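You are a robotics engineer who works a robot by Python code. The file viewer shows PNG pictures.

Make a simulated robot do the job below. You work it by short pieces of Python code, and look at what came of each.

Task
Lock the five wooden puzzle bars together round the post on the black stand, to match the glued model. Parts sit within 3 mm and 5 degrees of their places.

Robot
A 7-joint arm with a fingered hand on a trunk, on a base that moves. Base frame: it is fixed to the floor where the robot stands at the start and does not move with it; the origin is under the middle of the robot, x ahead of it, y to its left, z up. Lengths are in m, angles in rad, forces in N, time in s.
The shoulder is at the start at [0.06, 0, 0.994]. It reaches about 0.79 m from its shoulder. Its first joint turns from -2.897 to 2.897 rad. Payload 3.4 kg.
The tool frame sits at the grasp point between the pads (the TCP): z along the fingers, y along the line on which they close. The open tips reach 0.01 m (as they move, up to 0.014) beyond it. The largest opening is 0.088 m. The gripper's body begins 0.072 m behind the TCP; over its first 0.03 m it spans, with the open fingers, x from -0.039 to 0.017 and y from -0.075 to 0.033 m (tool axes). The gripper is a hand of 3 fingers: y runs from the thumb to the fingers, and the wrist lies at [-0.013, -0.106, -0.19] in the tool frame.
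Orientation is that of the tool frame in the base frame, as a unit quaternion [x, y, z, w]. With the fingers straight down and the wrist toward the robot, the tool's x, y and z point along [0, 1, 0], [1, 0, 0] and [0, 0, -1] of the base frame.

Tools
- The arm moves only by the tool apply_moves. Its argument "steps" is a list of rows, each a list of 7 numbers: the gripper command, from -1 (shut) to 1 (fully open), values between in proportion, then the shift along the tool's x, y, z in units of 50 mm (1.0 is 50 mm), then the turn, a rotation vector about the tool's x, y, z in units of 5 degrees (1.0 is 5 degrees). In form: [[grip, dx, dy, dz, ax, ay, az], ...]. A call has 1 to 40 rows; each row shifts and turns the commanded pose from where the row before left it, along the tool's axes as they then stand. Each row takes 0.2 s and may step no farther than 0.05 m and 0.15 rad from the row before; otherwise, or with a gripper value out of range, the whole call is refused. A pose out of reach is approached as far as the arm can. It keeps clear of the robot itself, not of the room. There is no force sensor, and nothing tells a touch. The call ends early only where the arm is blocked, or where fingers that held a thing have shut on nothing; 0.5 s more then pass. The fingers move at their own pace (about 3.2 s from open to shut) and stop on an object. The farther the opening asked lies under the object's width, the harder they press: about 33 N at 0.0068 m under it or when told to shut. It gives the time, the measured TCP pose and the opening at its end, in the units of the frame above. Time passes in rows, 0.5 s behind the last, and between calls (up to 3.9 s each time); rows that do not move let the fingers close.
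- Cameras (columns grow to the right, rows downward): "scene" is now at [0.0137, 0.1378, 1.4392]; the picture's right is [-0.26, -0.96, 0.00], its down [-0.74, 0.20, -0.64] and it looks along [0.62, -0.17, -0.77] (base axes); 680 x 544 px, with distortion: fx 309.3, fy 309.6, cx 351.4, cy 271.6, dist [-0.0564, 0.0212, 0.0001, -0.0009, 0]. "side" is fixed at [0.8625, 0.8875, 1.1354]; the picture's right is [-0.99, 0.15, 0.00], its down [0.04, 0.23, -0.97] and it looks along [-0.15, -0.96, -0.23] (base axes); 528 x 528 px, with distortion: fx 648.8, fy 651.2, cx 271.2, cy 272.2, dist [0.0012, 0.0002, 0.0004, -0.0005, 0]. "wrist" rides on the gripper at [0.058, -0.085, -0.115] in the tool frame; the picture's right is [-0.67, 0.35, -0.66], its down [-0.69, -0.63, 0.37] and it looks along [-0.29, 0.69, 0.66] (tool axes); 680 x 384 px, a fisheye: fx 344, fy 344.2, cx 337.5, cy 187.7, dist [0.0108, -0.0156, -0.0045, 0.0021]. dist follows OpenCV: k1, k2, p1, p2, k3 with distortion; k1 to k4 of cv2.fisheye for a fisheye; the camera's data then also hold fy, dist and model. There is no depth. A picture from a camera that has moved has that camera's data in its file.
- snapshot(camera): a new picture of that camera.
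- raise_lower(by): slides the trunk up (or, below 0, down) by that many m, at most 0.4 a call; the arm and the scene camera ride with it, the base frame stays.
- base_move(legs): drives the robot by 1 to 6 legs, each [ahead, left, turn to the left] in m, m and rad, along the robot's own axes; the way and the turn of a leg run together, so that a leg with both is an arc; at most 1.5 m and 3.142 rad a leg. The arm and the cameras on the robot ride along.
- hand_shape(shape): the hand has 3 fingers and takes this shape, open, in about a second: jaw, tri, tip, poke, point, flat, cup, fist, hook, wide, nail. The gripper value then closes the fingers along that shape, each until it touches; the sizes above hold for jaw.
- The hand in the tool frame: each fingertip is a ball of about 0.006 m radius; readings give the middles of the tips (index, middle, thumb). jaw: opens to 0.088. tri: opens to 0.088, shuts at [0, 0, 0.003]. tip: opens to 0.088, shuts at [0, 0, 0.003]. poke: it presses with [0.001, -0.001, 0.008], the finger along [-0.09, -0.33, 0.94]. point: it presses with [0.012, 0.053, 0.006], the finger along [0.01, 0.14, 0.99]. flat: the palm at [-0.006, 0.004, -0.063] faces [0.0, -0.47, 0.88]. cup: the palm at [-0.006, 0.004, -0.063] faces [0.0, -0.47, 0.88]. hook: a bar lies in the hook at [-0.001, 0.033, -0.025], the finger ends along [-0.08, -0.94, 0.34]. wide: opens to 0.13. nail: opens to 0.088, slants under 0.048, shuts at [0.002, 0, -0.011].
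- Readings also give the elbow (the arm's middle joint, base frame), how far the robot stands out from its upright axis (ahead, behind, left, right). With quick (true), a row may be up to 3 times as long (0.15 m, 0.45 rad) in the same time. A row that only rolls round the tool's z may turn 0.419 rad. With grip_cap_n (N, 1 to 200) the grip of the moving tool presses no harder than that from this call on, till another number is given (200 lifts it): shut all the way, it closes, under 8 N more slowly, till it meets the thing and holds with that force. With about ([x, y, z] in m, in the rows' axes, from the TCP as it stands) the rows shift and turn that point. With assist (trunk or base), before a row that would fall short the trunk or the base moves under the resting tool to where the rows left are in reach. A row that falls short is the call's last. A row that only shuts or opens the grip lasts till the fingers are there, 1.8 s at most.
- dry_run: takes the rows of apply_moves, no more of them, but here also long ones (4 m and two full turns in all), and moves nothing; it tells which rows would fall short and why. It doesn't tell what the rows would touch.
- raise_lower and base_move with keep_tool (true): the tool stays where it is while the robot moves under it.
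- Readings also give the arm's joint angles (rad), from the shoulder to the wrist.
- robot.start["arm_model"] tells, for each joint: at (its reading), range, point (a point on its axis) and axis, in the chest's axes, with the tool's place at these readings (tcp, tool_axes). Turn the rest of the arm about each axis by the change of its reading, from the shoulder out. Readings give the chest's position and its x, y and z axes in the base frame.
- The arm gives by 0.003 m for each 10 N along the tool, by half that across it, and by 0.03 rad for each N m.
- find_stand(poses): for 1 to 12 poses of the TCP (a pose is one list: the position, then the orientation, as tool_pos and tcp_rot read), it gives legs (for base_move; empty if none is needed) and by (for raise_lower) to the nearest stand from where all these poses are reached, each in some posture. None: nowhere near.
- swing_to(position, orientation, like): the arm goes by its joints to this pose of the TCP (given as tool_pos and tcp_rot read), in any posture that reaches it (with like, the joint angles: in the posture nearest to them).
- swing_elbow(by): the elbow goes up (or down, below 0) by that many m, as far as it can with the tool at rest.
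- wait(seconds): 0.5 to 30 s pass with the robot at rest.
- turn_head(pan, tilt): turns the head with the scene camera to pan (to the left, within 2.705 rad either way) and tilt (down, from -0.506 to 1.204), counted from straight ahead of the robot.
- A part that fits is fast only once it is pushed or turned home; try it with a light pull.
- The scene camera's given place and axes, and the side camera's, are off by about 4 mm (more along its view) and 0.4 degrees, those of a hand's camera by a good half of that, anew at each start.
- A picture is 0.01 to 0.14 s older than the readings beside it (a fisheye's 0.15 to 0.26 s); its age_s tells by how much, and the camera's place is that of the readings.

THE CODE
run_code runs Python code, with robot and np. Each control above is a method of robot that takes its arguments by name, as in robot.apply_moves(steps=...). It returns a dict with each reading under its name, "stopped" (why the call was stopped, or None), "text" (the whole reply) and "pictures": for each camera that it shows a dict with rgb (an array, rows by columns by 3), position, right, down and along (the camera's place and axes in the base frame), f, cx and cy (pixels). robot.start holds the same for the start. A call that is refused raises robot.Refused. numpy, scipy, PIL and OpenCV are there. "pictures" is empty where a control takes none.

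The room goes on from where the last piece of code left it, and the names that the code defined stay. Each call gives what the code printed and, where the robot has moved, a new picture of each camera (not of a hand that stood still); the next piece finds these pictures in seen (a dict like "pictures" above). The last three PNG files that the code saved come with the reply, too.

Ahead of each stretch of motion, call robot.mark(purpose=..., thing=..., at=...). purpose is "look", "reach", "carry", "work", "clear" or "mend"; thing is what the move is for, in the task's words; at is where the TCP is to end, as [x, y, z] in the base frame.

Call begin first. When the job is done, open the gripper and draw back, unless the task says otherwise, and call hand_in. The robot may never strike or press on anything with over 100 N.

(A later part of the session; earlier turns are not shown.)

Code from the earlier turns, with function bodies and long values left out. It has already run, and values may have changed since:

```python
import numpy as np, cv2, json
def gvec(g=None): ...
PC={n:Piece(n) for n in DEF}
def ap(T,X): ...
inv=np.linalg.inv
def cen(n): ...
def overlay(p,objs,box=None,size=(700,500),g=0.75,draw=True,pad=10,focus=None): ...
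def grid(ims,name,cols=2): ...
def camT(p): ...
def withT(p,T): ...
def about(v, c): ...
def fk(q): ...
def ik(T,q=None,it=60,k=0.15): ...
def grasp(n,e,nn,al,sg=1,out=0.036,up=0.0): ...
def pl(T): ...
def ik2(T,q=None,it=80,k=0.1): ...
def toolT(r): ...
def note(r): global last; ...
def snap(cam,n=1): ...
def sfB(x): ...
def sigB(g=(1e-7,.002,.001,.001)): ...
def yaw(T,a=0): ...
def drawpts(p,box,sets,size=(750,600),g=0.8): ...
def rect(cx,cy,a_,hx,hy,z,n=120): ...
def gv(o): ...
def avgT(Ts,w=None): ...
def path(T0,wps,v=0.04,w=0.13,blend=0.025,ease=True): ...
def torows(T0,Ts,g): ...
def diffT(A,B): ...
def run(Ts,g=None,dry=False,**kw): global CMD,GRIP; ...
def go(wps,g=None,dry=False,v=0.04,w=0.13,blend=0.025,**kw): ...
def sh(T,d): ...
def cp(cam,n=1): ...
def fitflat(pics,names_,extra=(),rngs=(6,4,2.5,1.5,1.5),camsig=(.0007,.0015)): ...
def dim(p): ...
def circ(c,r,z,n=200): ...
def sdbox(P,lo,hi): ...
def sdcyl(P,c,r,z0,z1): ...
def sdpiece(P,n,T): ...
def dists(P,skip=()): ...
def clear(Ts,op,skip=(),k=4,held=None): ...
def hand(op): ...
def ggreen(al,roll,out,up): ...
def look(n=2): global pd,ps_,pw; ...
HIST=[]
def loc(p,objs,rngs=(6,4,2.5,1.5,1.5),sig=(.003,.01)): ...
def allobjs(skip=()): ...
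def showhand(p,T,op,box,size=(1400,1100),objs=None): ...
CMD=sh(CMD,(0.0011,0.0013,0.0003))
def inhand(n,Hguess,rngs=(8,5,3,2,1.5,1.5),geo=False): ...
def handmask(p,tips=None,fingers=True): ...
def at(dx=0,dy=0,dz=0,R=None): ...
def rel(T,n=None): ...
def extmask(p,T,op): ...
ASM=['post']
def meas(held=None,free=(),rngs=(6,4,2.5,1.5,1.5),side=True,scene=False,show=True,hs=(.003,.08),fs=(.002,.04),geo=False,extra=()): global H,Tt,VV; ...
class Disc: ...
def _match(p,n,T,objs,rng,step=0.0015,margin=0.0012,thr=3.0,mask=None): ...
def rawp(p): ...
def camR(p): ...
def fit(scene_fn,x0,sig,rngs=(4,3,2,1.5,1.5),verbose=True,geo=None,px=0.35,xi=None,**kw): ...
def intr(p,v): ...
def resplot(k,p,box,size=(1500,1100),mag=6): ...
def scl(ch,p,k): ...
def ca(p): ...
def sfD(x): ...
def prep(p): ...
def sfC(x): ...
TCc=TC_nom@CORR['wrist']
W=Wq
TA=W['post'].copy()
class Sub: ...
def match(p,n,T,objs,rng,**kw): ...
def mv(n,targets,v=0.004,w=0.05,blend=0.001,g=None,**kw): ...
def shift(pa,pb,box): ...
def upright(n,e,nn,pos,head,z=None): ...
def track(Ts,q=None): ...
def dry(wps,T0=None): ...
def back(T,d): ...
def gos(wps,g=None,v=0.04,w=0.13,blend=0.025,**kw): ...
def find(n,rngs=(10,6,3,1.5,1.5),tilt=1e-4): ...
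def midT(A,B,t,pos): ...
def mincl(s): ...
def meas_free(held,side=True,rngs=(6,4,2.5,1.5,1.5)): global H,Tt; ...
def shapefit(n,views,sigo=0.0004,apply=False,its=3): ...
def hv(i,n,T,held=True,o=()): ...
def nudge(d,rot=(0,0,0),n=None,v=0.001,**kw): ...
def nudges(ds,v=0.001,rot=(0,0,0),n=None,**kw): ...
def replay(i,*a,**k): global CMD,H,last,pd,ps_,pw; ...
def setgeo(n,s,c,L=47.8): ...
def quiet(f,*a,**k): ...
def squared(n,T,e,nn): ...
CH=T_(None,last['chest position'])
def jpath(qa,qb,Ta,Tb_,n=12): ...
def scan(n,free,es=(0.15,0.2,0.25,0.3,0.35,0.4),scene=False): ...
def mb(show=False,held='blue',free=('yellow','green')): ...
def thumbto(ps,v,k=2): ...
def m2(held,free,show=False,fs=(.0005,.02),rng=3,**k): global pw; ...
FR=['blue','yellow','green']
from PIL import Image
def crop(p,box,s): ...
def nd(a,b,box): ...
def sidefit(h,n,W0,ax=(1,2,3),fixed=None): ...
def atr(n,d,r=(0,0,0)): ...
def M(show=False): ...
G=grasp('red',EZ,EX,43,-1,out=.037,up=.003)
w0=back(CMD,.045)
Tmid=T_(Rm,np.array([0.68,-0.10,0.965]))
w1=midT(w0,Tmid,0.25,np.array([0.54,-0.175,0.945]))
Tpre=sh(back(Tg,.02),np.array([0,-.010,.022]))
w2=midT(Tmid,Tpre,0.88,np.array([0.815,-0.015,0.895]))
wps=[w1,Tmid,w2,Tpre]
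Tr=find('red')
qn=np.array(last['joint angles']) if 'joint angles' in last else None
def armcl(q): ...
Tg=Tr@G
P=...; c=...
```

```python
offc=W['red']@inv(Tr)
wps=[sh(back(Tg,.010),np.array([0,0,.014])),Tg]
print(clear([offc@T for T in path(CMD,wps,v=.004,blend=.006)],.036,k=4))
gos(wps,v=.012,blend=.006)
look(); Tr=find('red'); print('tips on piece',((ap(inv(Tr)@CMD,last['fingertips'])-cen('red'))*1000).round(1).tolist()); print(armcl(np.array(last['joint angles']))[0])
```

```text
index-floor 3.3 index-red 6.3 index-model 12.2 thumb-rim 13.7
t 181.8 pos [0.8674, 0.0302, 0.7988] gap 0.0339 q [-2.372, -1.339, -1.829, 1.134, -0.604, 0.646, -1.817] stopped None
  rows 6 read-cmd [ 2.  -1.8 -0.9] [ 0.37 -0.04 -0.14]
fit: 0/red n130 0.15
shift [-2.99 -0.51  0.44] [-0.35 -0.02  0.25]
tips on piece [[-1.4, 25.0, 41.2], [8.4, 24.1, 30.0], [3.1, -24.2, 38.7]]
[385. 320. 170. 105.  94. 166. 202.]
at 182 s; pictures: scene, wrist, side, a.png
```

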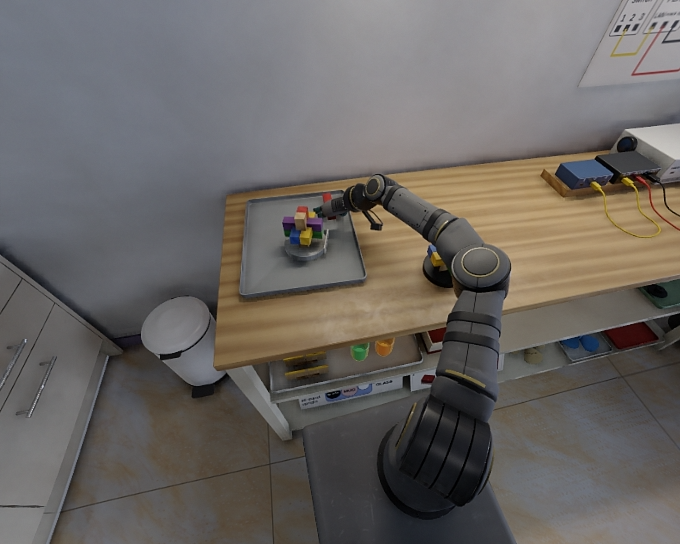

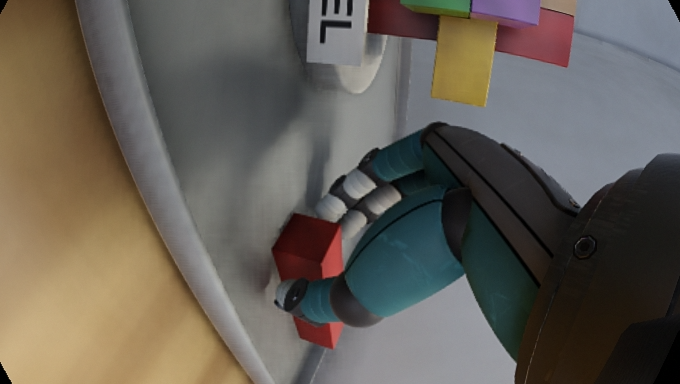

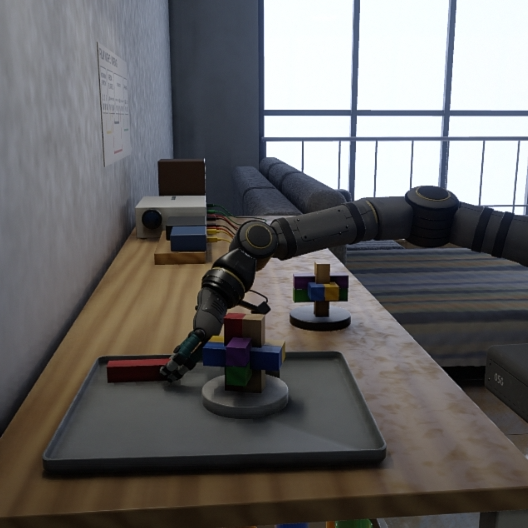

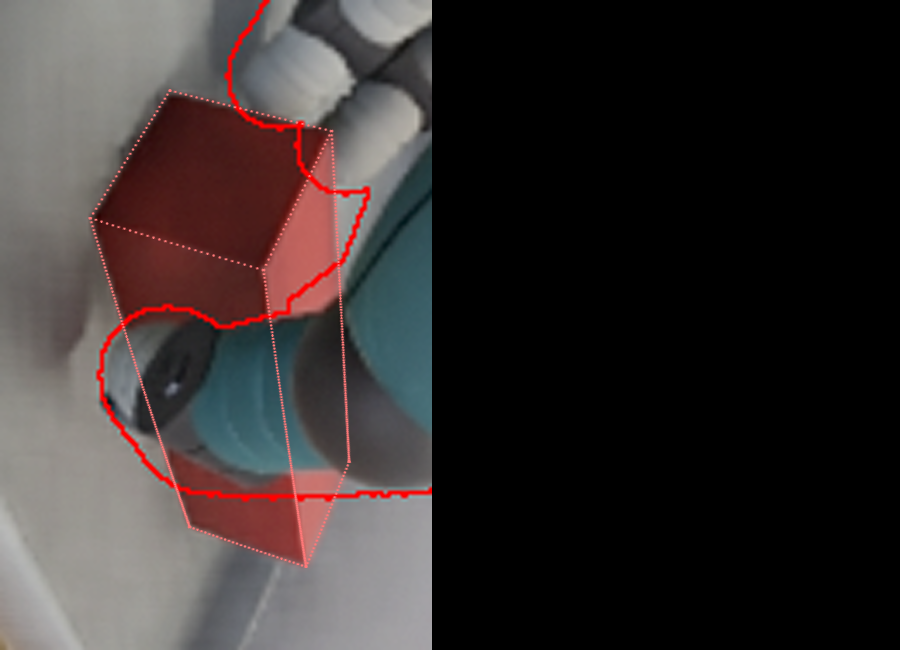

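```python
Tc=sh(CMD,np.array([0,0,-.001]))
run([Tc,Tc,Tc],[gv(.029),-1,-1],grip_cap_n=20)
look(); H=inhand('red',inv(CMD)@Tr)
```

```text
t 183.8 pos [0.8692, 0.0302, 0.7992] gap 0.0184 q [-2.372, -1.34, -1.831, 1.134, -0.606, 0.646, -1.819] stopped None
  rows 3 read-cmd [ 3.8 -1.8  0.5] [ 0.31 -0.04 -0.29]
fit: 0/red n145 0.13
in-hand change (tool axes) mm [ 0.34 -3.28 -2.06] deg [1.84 0.02 2.69] sd [0.14 0.14 0.28] [0.17 0.07 0.12]
tips on piece [[-2.5, 15.6, 41.3], [6.3, 15.0, 30.9], [0.7, -15.5, 37.6]]
at 184 s; pictures: scene, wrist, side, a.png
```

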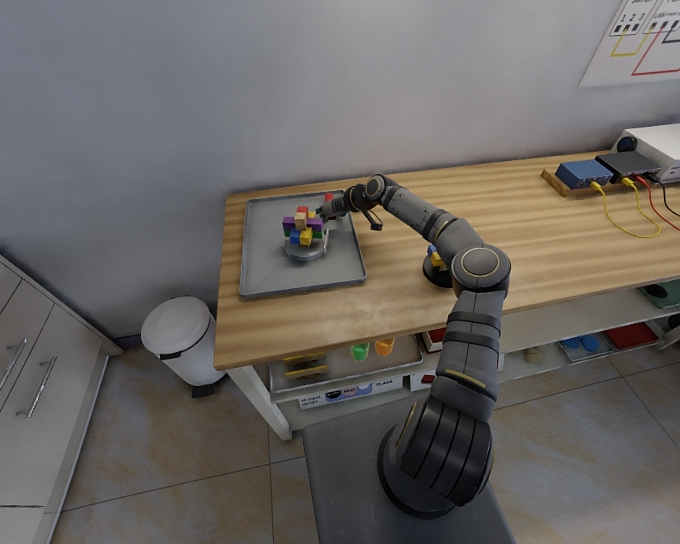

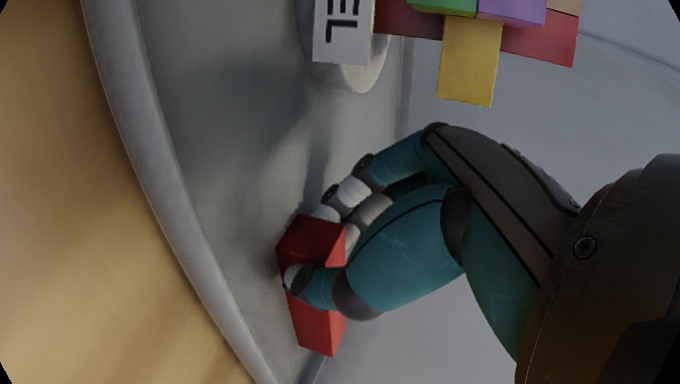

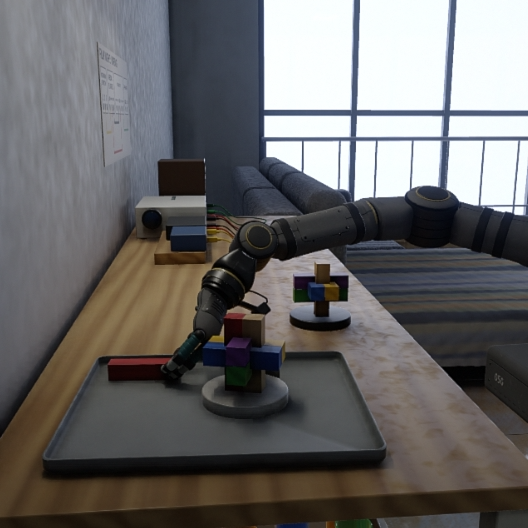

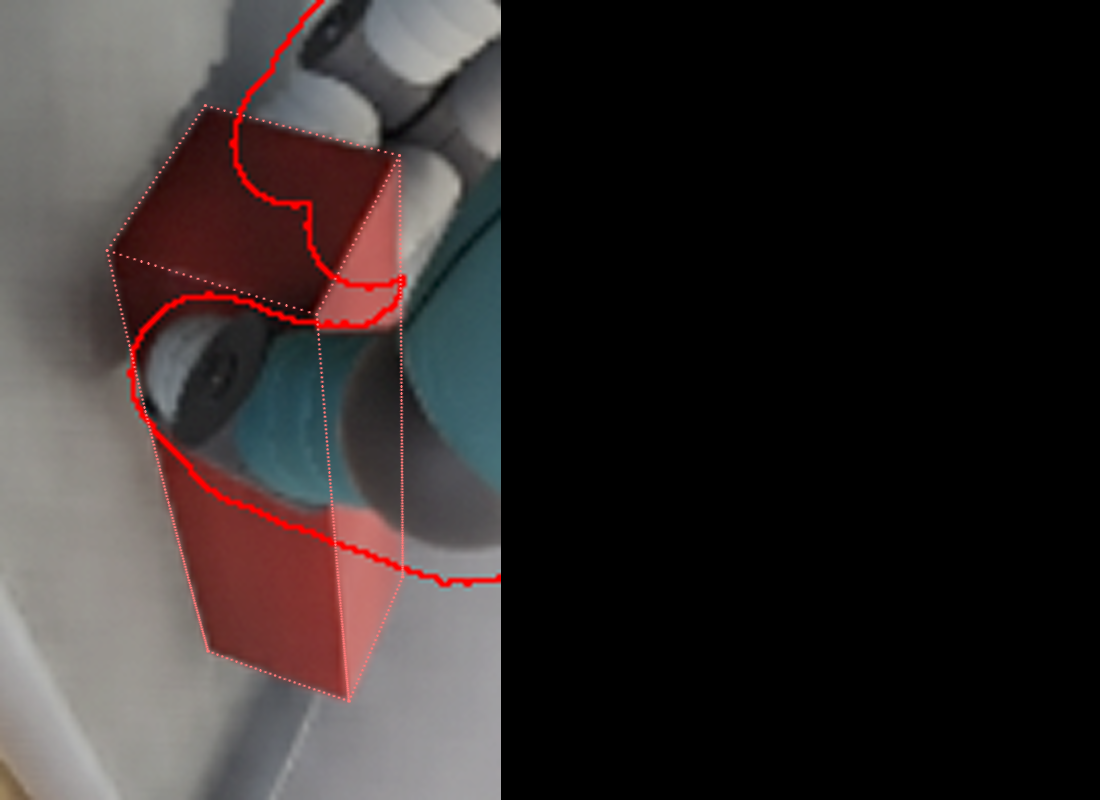

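```python
Hi=inv(H)
Tl=sh(CMD,np.array([-.008,-.018,.06]))
Te=at(20,4,112)@Hi
Tm1=midT(Tl,Te,0.3,np.array([0.80,-0.07,0.955]))
Tm2=midT(Tl,Te,0.92,ap(TA,np.array([0.040,0.035,0.165])))
wps=[Tl,Tm1,Tm2,Te,at(14,0,90)@Hi]
Ts=path(CMD,wps,w=.11); q=np.array(last['joint angles'])
for i in range(0,len(Ts),2):
    q,e=ik(inv(CH)@Ts[i],q,k=.02,it=20)
    print(i,Ts[i][:3,3].round(3),clear(Ts[i:i+2],.021,skip=('red',),k=3,held=('red',H)),q.round(2),armcl(q)[0][2:6])
go(wps,dry=True,w=.11); dry(wps+[at(0,0,0)@Hi])
```

```text
0 [0.863 0.026 0.818] index-model 18.8 held-floor 20.5 held-rim 24.8 [-2.34 -1.3  -1.81  1.16 -0.6   0.67 -1.8 ] [180. 118. 105. 171.]
2 [0.848 0.    0.874] index-model 56.0 held-rim 57.8 held-floor 71.2 [-2.27 -1.21 -1.75  1.15 -0.54  0.79 -1.7 ] [207. 154. 138. 184.]
4 [ 0.828 -0.029  0.908] held-rim 83.7 index-model 95.9 held-floor 95.9 [-2.19 -1.15 -1.72  1.13 -0.45  0.88 -1.54] [228. 182. 161. 192.]
6 [ 0.807 -0.059  0.942] cam-post 112.5 held-floor 117.0 held-rim 117.3 [-2.13 -1.1  -1.7   1.08 -0.37  0.98 -1.37] [247. 208. 187. 202.]
8 [ 0.782 -0.088  0.961] held-floor 122.1 cam-post 124.8 held-rim 142.0 [-2.04 -1.07 -1.69  1.08 -0.3   1.04 -1.21] [265. 229. 202. 200.]
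10 [ 0.755 -0.117  0.97 ] held-floor 121.4 held-purple 126.3 thumb-post 127.8 [-1.93 -1.05 -1.69  1.11 -0.23  1.08 -1.06] [285. 249. 214. 195.]
12 [ 0.727 -0.146  0.979] held-purple 91.9 held-green 103.4 thumb-post 110.5 [-1.83 -1.03 -1.69  1.11 -0.17  1.14 -0.91] [302. 266. 229. 196.]
14 [ 0.699 -0.175  0.988] held-purple 61.0 held-green 78.1 held-post 82.1 [-1.75 -1.01 -1.7   1.1  -0.11  1.2  -0.76] [318. 284. 248. 205.]
16 [ 0.671 -0.204  0.997] held-purple 49.1 held-post 53.8 held-blue 67.2 [-1.68 -1.   -1.72  1.07 -0.06  1.27 -0.6 ] [331. 302. 270. 222.]
18 [ 0.643 -0.232  1.006] held-post 38.1 held-purple 51.9 held-blue 61.2 [-1.62 -1.   -1.75  1.03 -0.02  1.36 -0.44] [340. 318. 294. 243.]
20 [ 0.609 -0.23   0.988] held-post 14.5 held-purple 19.8 held-blue 31.6 [-1.42 -0.97 -1.73  1.26  0.04  1.28 -0.33] [370. 345. 294. 231.]
22 rows: every row is in reach
fingertips at the last pose, as now bent (base frame): [[0.62, -0.222, 0.974], [0.619, -0.231, 0.964], [0.589, -0.224, 0.97]]
every row is in reach
at 184 s; pictures: scene, wrist, side
```

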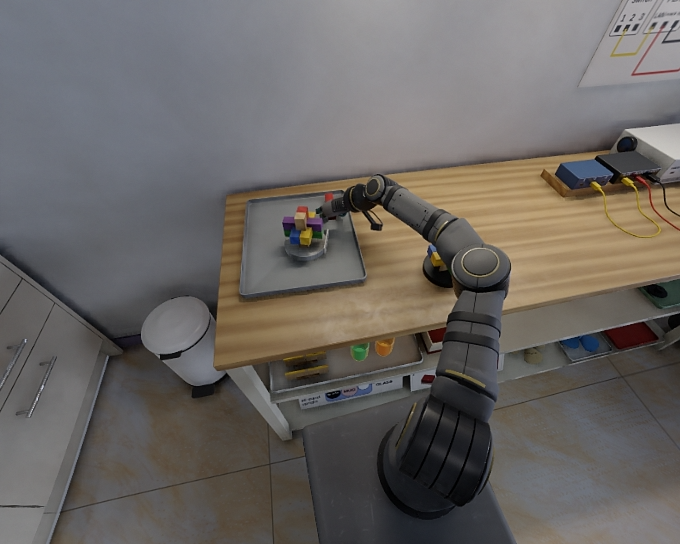

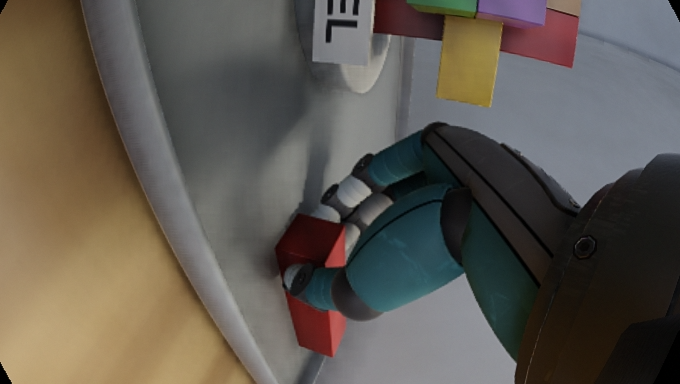

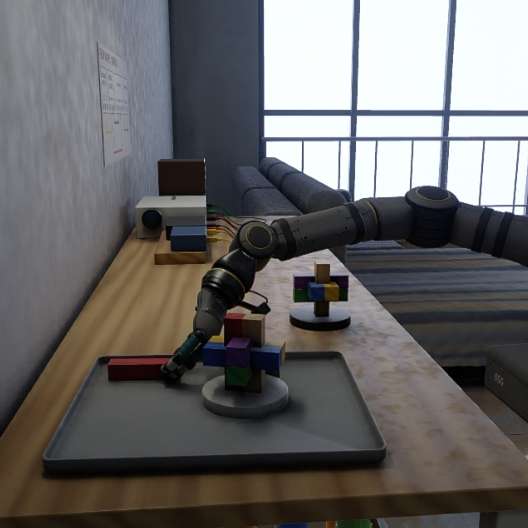

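```python
robot.mark(purpose="carry",thing="red puzzle bar",at=[float(v) for v in (at(0,0,0)@Hi)[:3,3]])
wps=[Tl,Tm1,Tm2,at(18,3,114)@Hi,at(13,0,101)@Hi]
gos(wps,w=.11,v=.035)
look(3); meas('red',[],rngs=(10,6,4,2.5,1.5,1.5),fs=(.0005,.01))
```

```text
t 188.8 pos [0.6078, -0.2257, 0.9824] gap 0.0173 q [-1.395, -0.942, -1.754, 1.311, 0.079, 1.246, -0.347] stopped None
  rows 23 read-cmd [ 3.  -1.1 -0.2] [-0.03 -0.21 -0.35]
fit: 0/red n180 0.12, 0/post n182 0.16, 0/green n39 0.29, 0/yellow n97 0.11, 0/blue n99 0.39, 0/purple n71 0.43, 1/red n70 0.41, 1/post n73 0.09, 1/green n82 0.11, 1/yellow n39 0.11, 1/blue n37 0.37, 1/purple n83 0.20
cam adj(model axes) [0.59 2.5  0.25] [0.17 0.07 0.56] | tool-cmd [ 1.04  3.03 -0.09] [0.56 0.06 0.37]
  red [14.49  4.81 99.68] [ 2.53 -0.27  1.94]
  slip (piece axes) [ 0.49  1.41 -1.24] [ 1.97 -0.33  1.57]
at 189 s; pictures: scene, wrist, side, a.png
```

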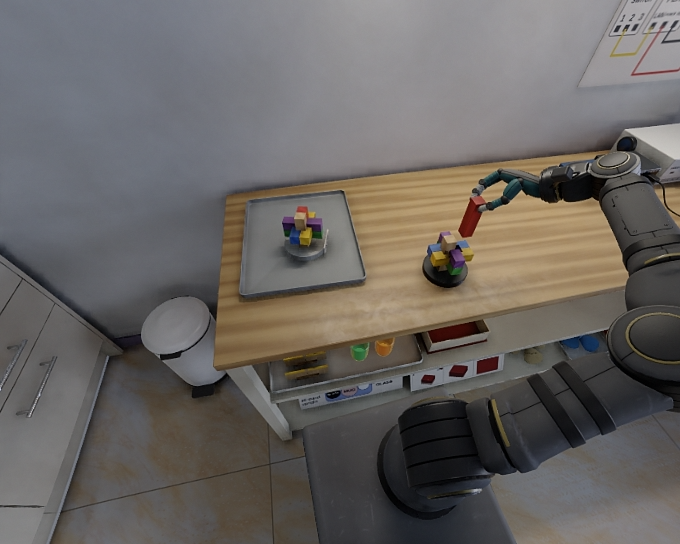

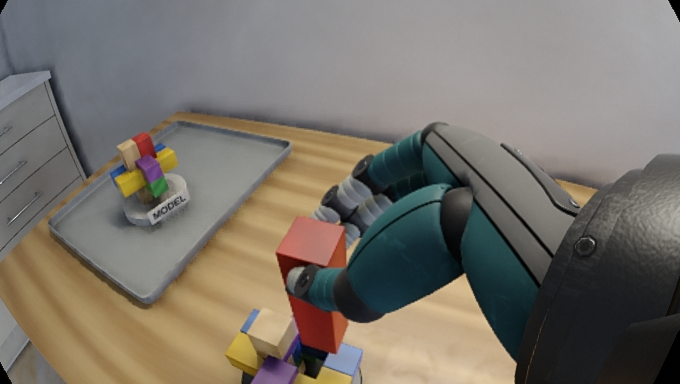

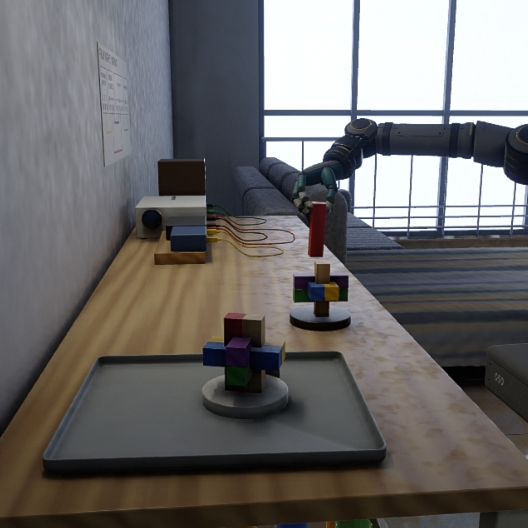

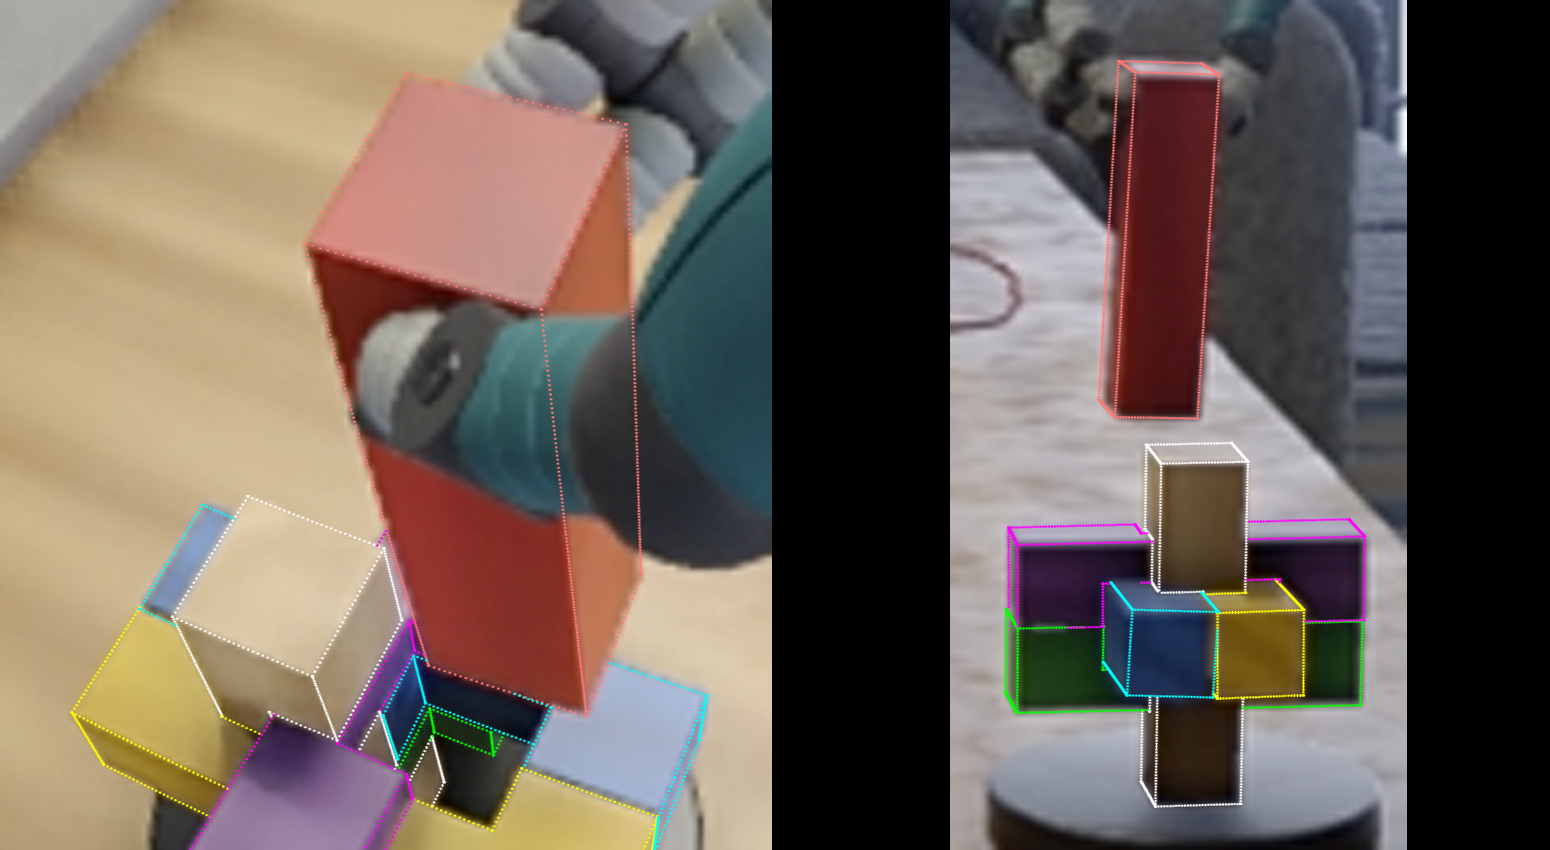

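```python
def mvs(n,targets,v=0.004,w=0.05,blend=0.001,k=2,**kw):
    Ts=path(CMD,[t@inv(W[n])@CMD for t in targets],v=v,w=w,blend=blend); return run(Ts+[Ts[-1]]*k,**kw)
FR=['purple','blue','yellow','green']
mvs('red',[at(7,0.5,92),at(4,0.5,79)],v=.007,w=.03,blend=.003)
look(4); meas('red',FR,rngs=(6,4,2.5,1.5,1.5),fs=(.0005,.015),scene=True)
scan('red',FR,es=(.15,.2,.25,.3,.35,.4,.45,.5),scene=True)
```

```text
t 190.4 pos [0.6034, -0.2154, 0.9629] gap 0.0172 q [-1.349, -0.925, -1.759, 1.422, 0.08, 1.175, -0.326] stopped None
  rows 7 read-cmd [ 0.6 -1.3  0.8] [ 0.4  -0.16 -0.28]
fit: 0/red n179 0.15, 0/purple n59 0.23, 0/blue n50 0.13, 0/yellow n114 0.13, 0/green n3 0.49, 0/post n93 0.14, 1/red n50 0.40, 1/purple n96 0.11, 1/blue n39 0.15, 1/yellow n39 0.24, 1/green n85 0.14, 1/post n72 0.09, 2/red n171 0.12, 2/purple n183 0.29, 2/blue n90 0.18, 2/yellow n206 0.14, 2/green n100 0.15, 2/post n180 0.23
cam adj(model axes) [-0.14  2.59 -0.03] [0.07 0.09 0.13] | tool-cmd [ 0.12  1.78 -0.38] [ 0.38  0.34 -0.08]
  red [ 2.73 -1.46 78.88] [-1.33 -0.   -1.61]
  purple [-0.26  0.19 -0.48] [ 0.01  1.57 -1.74]
  blue [ 0.26  0.52 -0.5 ] [ 3.54  1.97 -0.83]
  yellow [-0.12  0.42 -1.18] [-0.75  2.01 -0.52]
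  green [-0.05  0.65 -0.5 ] [ 0.13  1.85 -0.58]
  slip (piece axes) [-0.03 -0.65  0.02] [-1.14 -0.29 -1.16]
0.15 ['0/red n189 0.15', '1/red n49 0.52', '2/red n176 0.19']   red [ 2.77 -1.06 78.33] [-1.39 -0.02 -1.73]
0.2 ['0/red n189 0.15', '1/red n50 0.46', '2/red n176 0.17']   red [ 2.76 -1.19 78.58] [-1.31 -0.04 -1.68]
0.25 ['0/red n188 0.13', '1/red n50 0.43', '2/red n176 0.13']   red [ 2.77 -1.3  78.72] [-1.3  -0.05 -1.66]
0.3 ['0/red n188 0.13', '1/red n50 0.40', '2/red n175 0.13']   red [ 2.75 -1.4  78.84] [-1.31 -0.06 -1.61]
0.35 ['0/red n180 0.15', '1/red n50 0.35', '2/red n171 0.17']   red [ 2.8  -1.56 79.15] [-1.34 -0.07 -1.61]
0.4 ['0/red n180 0.14', '1/red n50 0.34', '2/red n171 0.15']   red [ 2.73 -1.59 79.04] [-1.28 -0.03 -1.55]
0.45 ['0/red n181 0.15', '1/red n50 0.28', '2/red n170 0.17']   red [ 2.7  -1.72 79.23] [-1.27 -0.06 -1.56]
0.5 ['0/red n181 0.15', '1/red n49 0.25', '2/red n169 0.21']   red [ 2.69 -1.84 79.37] [-1.25 -0.07 -1.58]
at 190 s; pictures: scene, wrist, side, a.png
```

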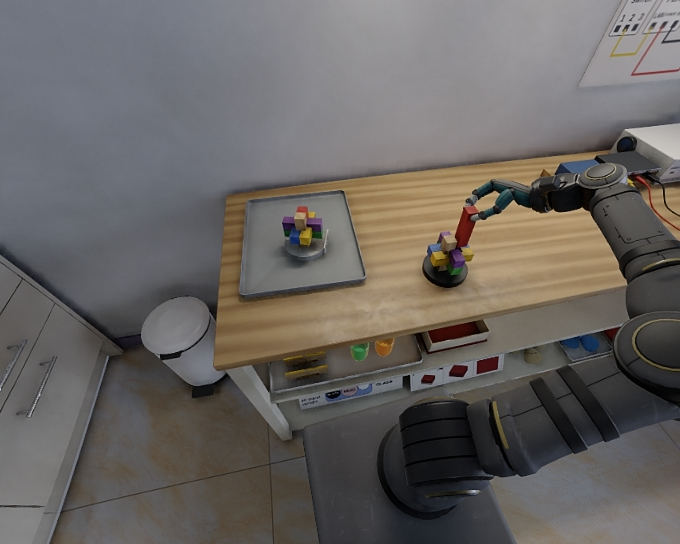

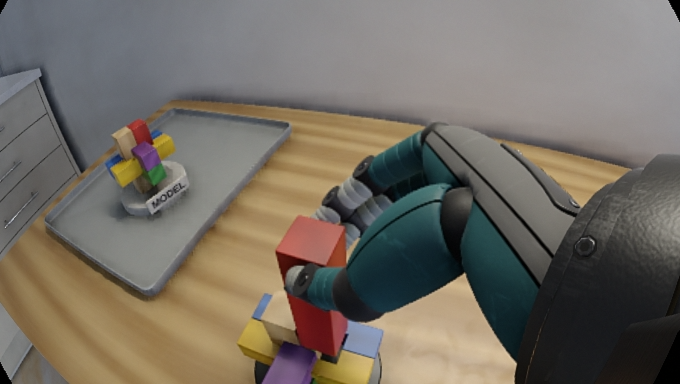

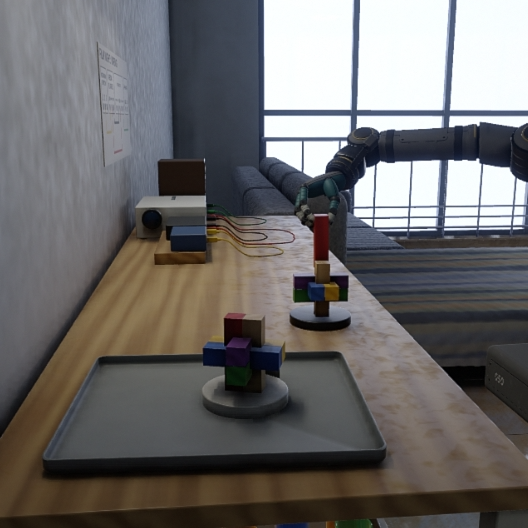

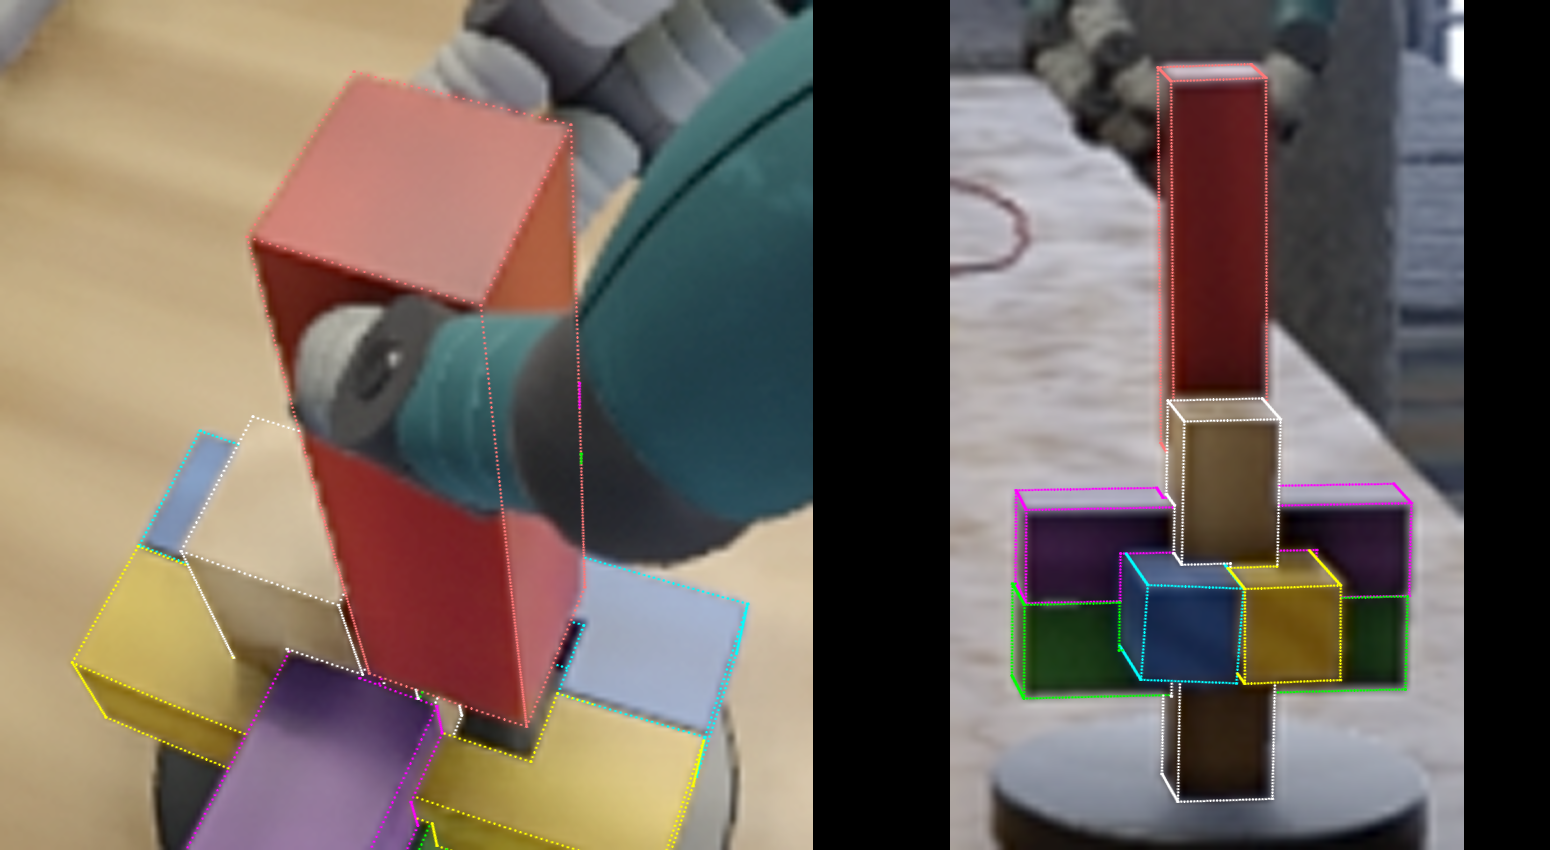

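```python
setgeo('red',.3,.3,47.7); quiet(meas,'red',FR,fs=(.0005,.01),show=False,scene=True)
Image.fromarray(np.hstack([crop(HIST[-2]['w'],(260,200,380,384),4),crop(HIST[-1]['w'],(260,200,380,384),4),crop(nd(HIST[-2]['w'],HIST[-1]['w'],(260,200,380,384)),(0,0,120,184),4)])).save('c.png')
Image.fromarray(np.hstack([crop(HIST[-1]['d'],(290,205,355,305),9),crop(HIST[-1]['s'],(415,195,495,295),9)])).save('b.png')
```

```text
at 190 s; pictures: c.png, b.png
```

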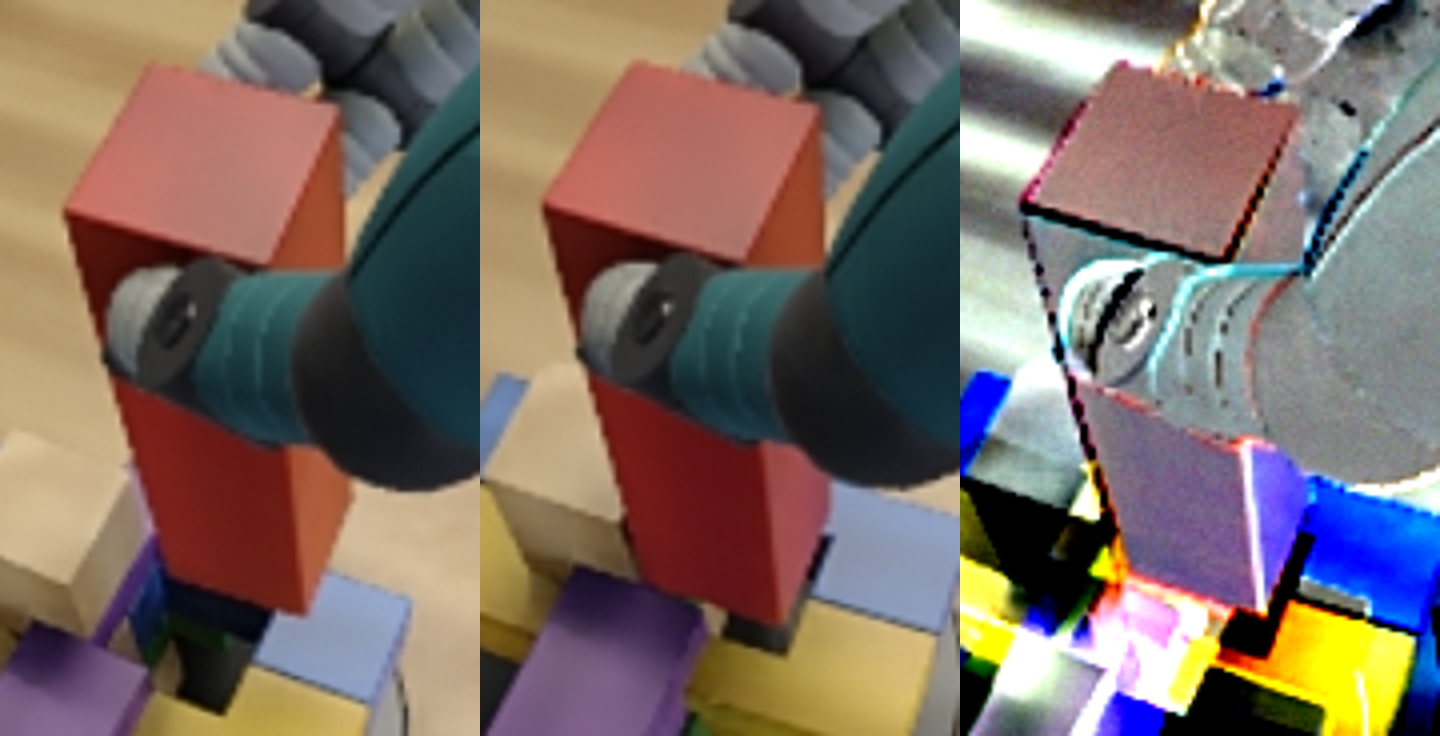

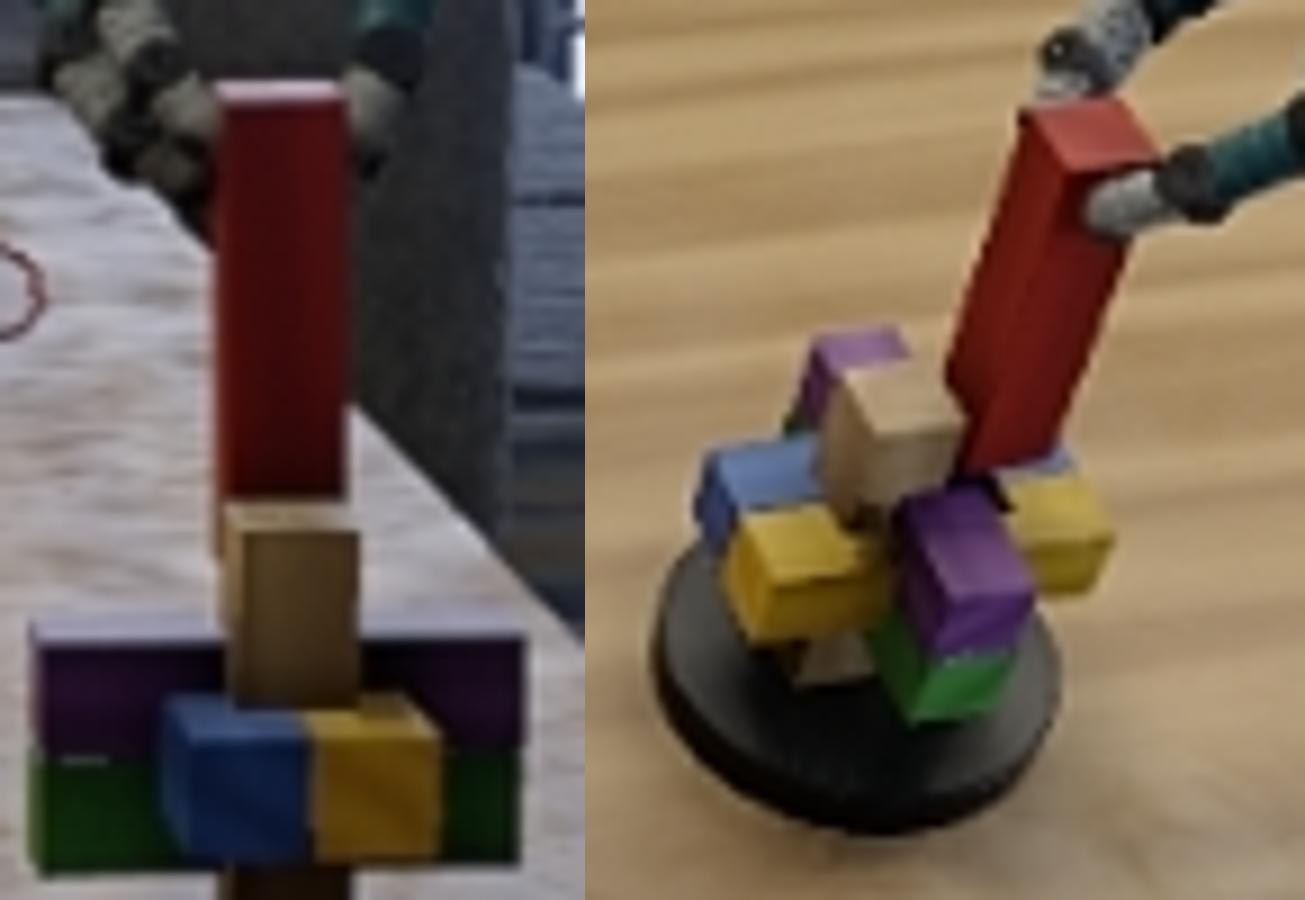

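```python
def tipm():
    D=inv(TA)@W['red']; b=ap(D,np.array([.012,0,-.0477]))*1000; print('  red tip dx,dy,z',(b-[12,0,0]).round(2)); return b-[12,0,0]
def M(show=False):
    look(4); meas('red',FR,fs=(.0002,.005),show=show,scene=True); tipm()
def attip(d,r=(0,0,0)): # tip offset dx,dy and absolute height z
    return TA@about(np.r_[d[0]/1000,d[1]/1000,(d[2]+47.7)/1000,np.radians(r)],np.array([.012,0,-.0477]))
tipm()
mvs('red',[attip((1.2,0.2,25.3),(0,0,-0.9))],v=.002,w=.012); M(True)
```

```text
red tip dx,dy,z [ 2.77 -2.5  31.21]
t 191.8 pos [0.6051, -0.2134, 0.9563] gap 0.0172 q [-1.344, -0.942, -1.756, 1.438, 0.077, 1.157, -0.356] stopped None
  rows 7 read-cmd [ 1.5 -0.8  0.1] [ 0.02 -0.09 -0.19]
fit: 0/red n189 0.15, 0/purple n60 0.19, 0/blue n76 0.11, 0/yellow n111 0.08, 0/green n4 0.13, 0/post n99 0.13, 1/red n41 0.33, 1/purple n97 0.10, 1/blue n39 0.13, 1/yellow n39 0.24, 1/green n84 0.12, 1/post n72 0.09, 2/red n162 0.14, 2/purple n183 0.36, 2/blue n120 0.21, 2/yellow n205 0.18, 2/green n111 0.19, 2/post n183 0.27
cam adj(model axes) [ 0.13  0.95 -0.47] [0.06 0.07 0.19] | tool-cmd [ 0.06  1.92 -0.55] [ 0.28  0.09 -0.13]
  red [ 1.19  0.49 72.36] [-0.12 -0.22 -0.92]
  purple [-0.13  0.17 -0.38] [ 0.09  1.24 -1.68]
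  blue [-0.    0.84 -1.38] [-1.09  2.96 -0.18]
  yellow [-0.13  0.43 -1.33] [-0.7   2.09 -0.5 ]
  green [-0.51  0.47  0.01] [-0.   -0.61 -0.98]
  slip (piece axes) [ 0.02 -0.    0.04] [0.02 0.01 0.01]
  red tip dx,dy,z [ 1.37  0.39 24.67]
at 192 s; pictures: scene, wrist, side, a.png
```

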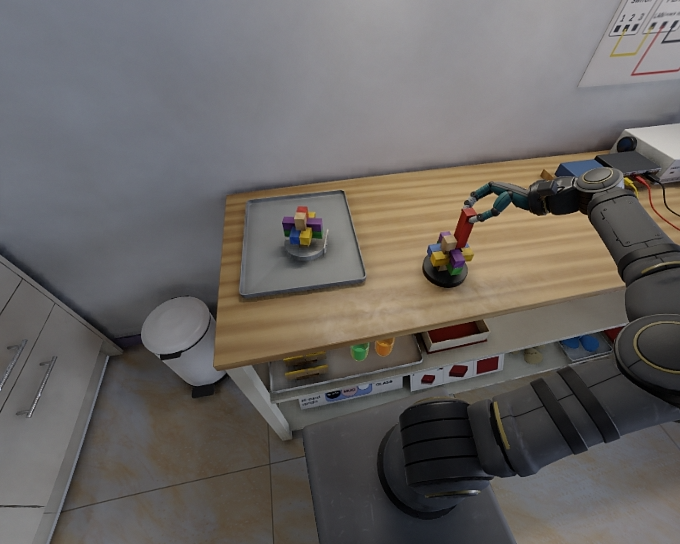

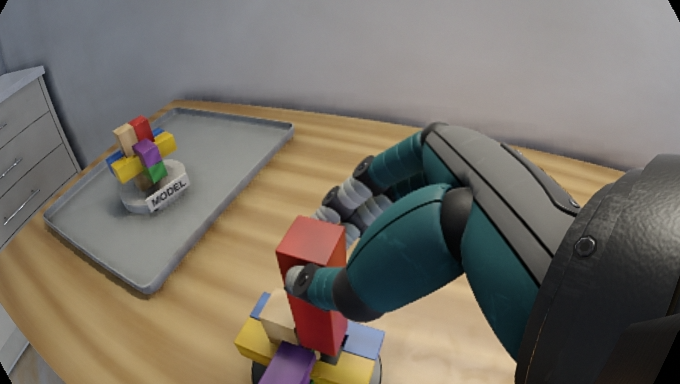

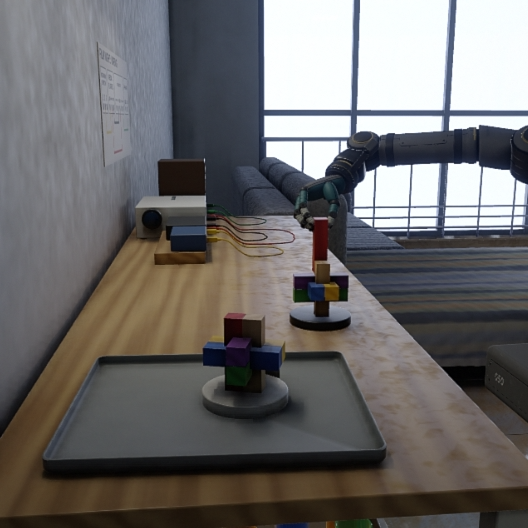

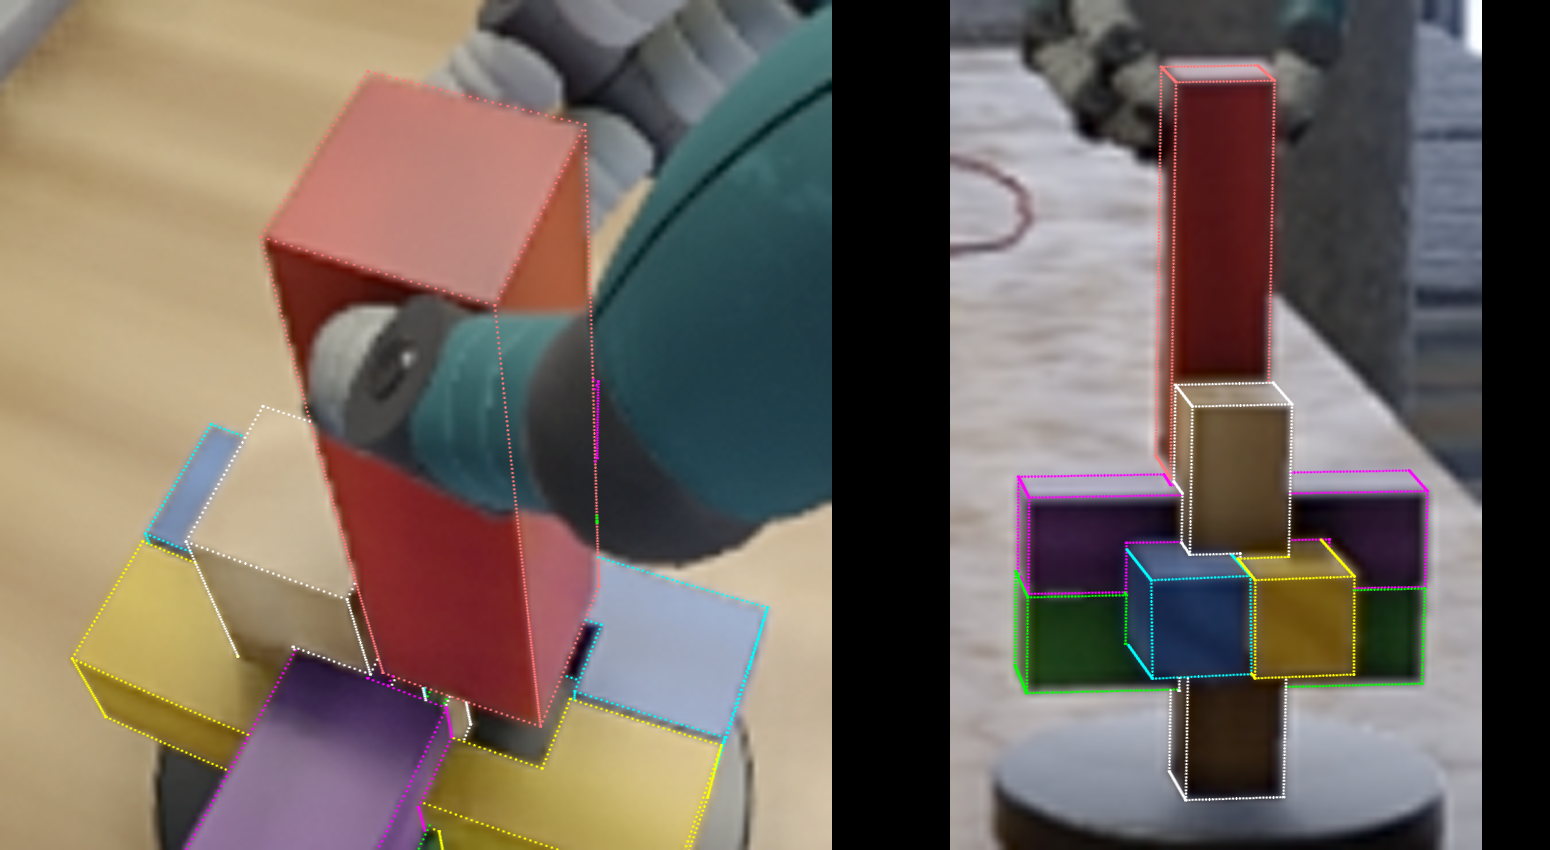

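```python
for i,h in enumerate(HIST[-9:]): print(i-9,h['r']['t'])
def joint(views,free,fs=(.001,.03),rngs=(4,2.5,1.5,1.5),W0=None):
    """views: (picture, camera sigma (m,rad), occluders)"""
    W0={n:W[n] for n in free} if W0 is None else W0; nv=len(views); c=TA[:3,3]
    def f(x):
        o=[(n,about(x[6*nv+6*i:6*nv+6*i+6],ap(W0[n],cen(n)))@W0[n]) for i,n in enumerate(free)]+[('post',W['post'])]
        return [(withT(p,about(x[6*k:6*k+6],c)@camT(p)),o+[(n,about(x[6*k:6*k+6],c)@T,False) for n,T in oc]) for k,(p,s,oc) in enumerate(views)]
    sig=np.r_[np.concatenate([[s[0]]*3+[s[1]]*3 for p,s,oc in views]),([fs[0]]*3+[fs[1]]*3)*len(free)]
    x,sg=fit(f,np.zeros(len(sig)),sig,rngs=rngs); V=f(x)
    for k in range(nv): print('view',k,(x[6*k:6*k+3]@TA[:3,:3]*1000).round(2),np.degrees(x[6*k+3:6*k+6]@TA[:3,:3]).round(2))
    out={n:V[0][1][i][1] for i,n in enumerate(free)}
    for n in free: print(n,*rel(out[n],n))
    return out,V
h174=[h for h in HIST if abs(h['r']['t']-174.4)<.05][-1]; h188=[h for h in HIST if abs(h['r']['t']-188.8)<.05][-1]
def wv(h,d):
    p=withT(h['w'],sh(h['cmd'],TA[:3,:3]@np.array(d)/1000)@TCc); p['mask']=h['w']['mask']; return p
def place(p,oc=()):
    o=[(n,W[n]) for n in ASM]; f=lambda x:[(withT(p,about(x,TA[:3,3])@camT(p)),o+[(n,about(x,TA[:3,3])@T,False) for n,T in oc])]
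    x,_=fit(f,np.zeros(6),[.002]*3+[.005]*3,rngs=(8,5,3)); return f(x)[0][0],[(n,about(x,TA[:3,3])@T) for n,T in oc]
W['green']=atr('green',(.05,.55,-.5),(0,1.8,-.15))
p1,_=place(wv(h174,(-.54,2.63,-1.92))); p2=wv(h188,(1.04,3.03,-.09)); p2,oc2=place(p2,[('red',camT(p2)@inv(TCc)@H)])
views=[(p1,(.001,.005),[]),(p2,(.001,.005),oc2),(VV[0][0],(.001,.005),[('red',W['red'])]),(VV[1][0],(.0003,.002),[('red',W['red'])]),(VV[2][0],(.002,.005),[('red',W['red'])])]
Wj,V=joint(views,FR)
grid([overlay(p,o[:5],size=(520,520),pad=6) for p,o in V],'a.png',3)
```

```text
-9 171.3
-8 173.1
-7 174.4
-6 180.3
-5 181.8
-4 183.8
-3 188.8
-2 190.4
-1 191.8
fit: 0/post n142 0.22, 0/green n55 0.39, 0/yellow n210 0.21, 0/blue n150 0.32, 0/purple n155 0.25
fit: 0/post n183 0.16, 0/green n39 0.38, 0/yellow n94 0.06, 0/blue n95 0.18, 0/purple n71 0.21
fit: 0/purple n156 0.13, 0/blue n156 0.22, 0/yellow n216 0.18, 0/green n55 0.11, 0/post n142 0.14, 1/purple n75 0.26, 1/blue n111 0.21, 1/yellow n101 0.11, 1/green n38 0.42, 1/post n182 0.15, 2/purple n62 0.20, 2/blue n70 0.13, 2/yellow n112 0.15, 2/green n3 0.51, 2/post n97 0.09, 3/purple n97 0.10, 3/blue n39 0.22, 3/yellow n39 0.16, 3/green n85 0.11, 3/post n73 0.08, 4/purple n183 0.20, 4/blue n117 0.21, 4/yellow n212 0.11, 4/green n105 0.12, 4/post n184 0.09
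view 0 [ 0.3  -0.03 -0.02] [-0.08 -0.42  0.08]
view 1 [ 0.03 -0.08 -0.05] [-0.17  0.01  0.24]
view 2 [-0.09  0.04 -0.33] [-0.21 -0.06  0.3 ]
view 3 [0.04 0.06 0.04] [0.01 0.   0.05]
view 4 [ 0.26 -0.78  0.59] [0.   0.04 0.13]
purple [-0.03  0.18 -0.43] [-0.1   1.53 -1.79]
blue [ 0.25  0.25 -0.72] [-1.7   2.28 -0.09]
yellow [ 0.03  0.31 -1.01] [-0.69  1.77 -0.28]
green [ 0.24  0.59 -0.51] [ 0.27  1.96 -0.3 ]
at 192 s; pictures: a.png
```

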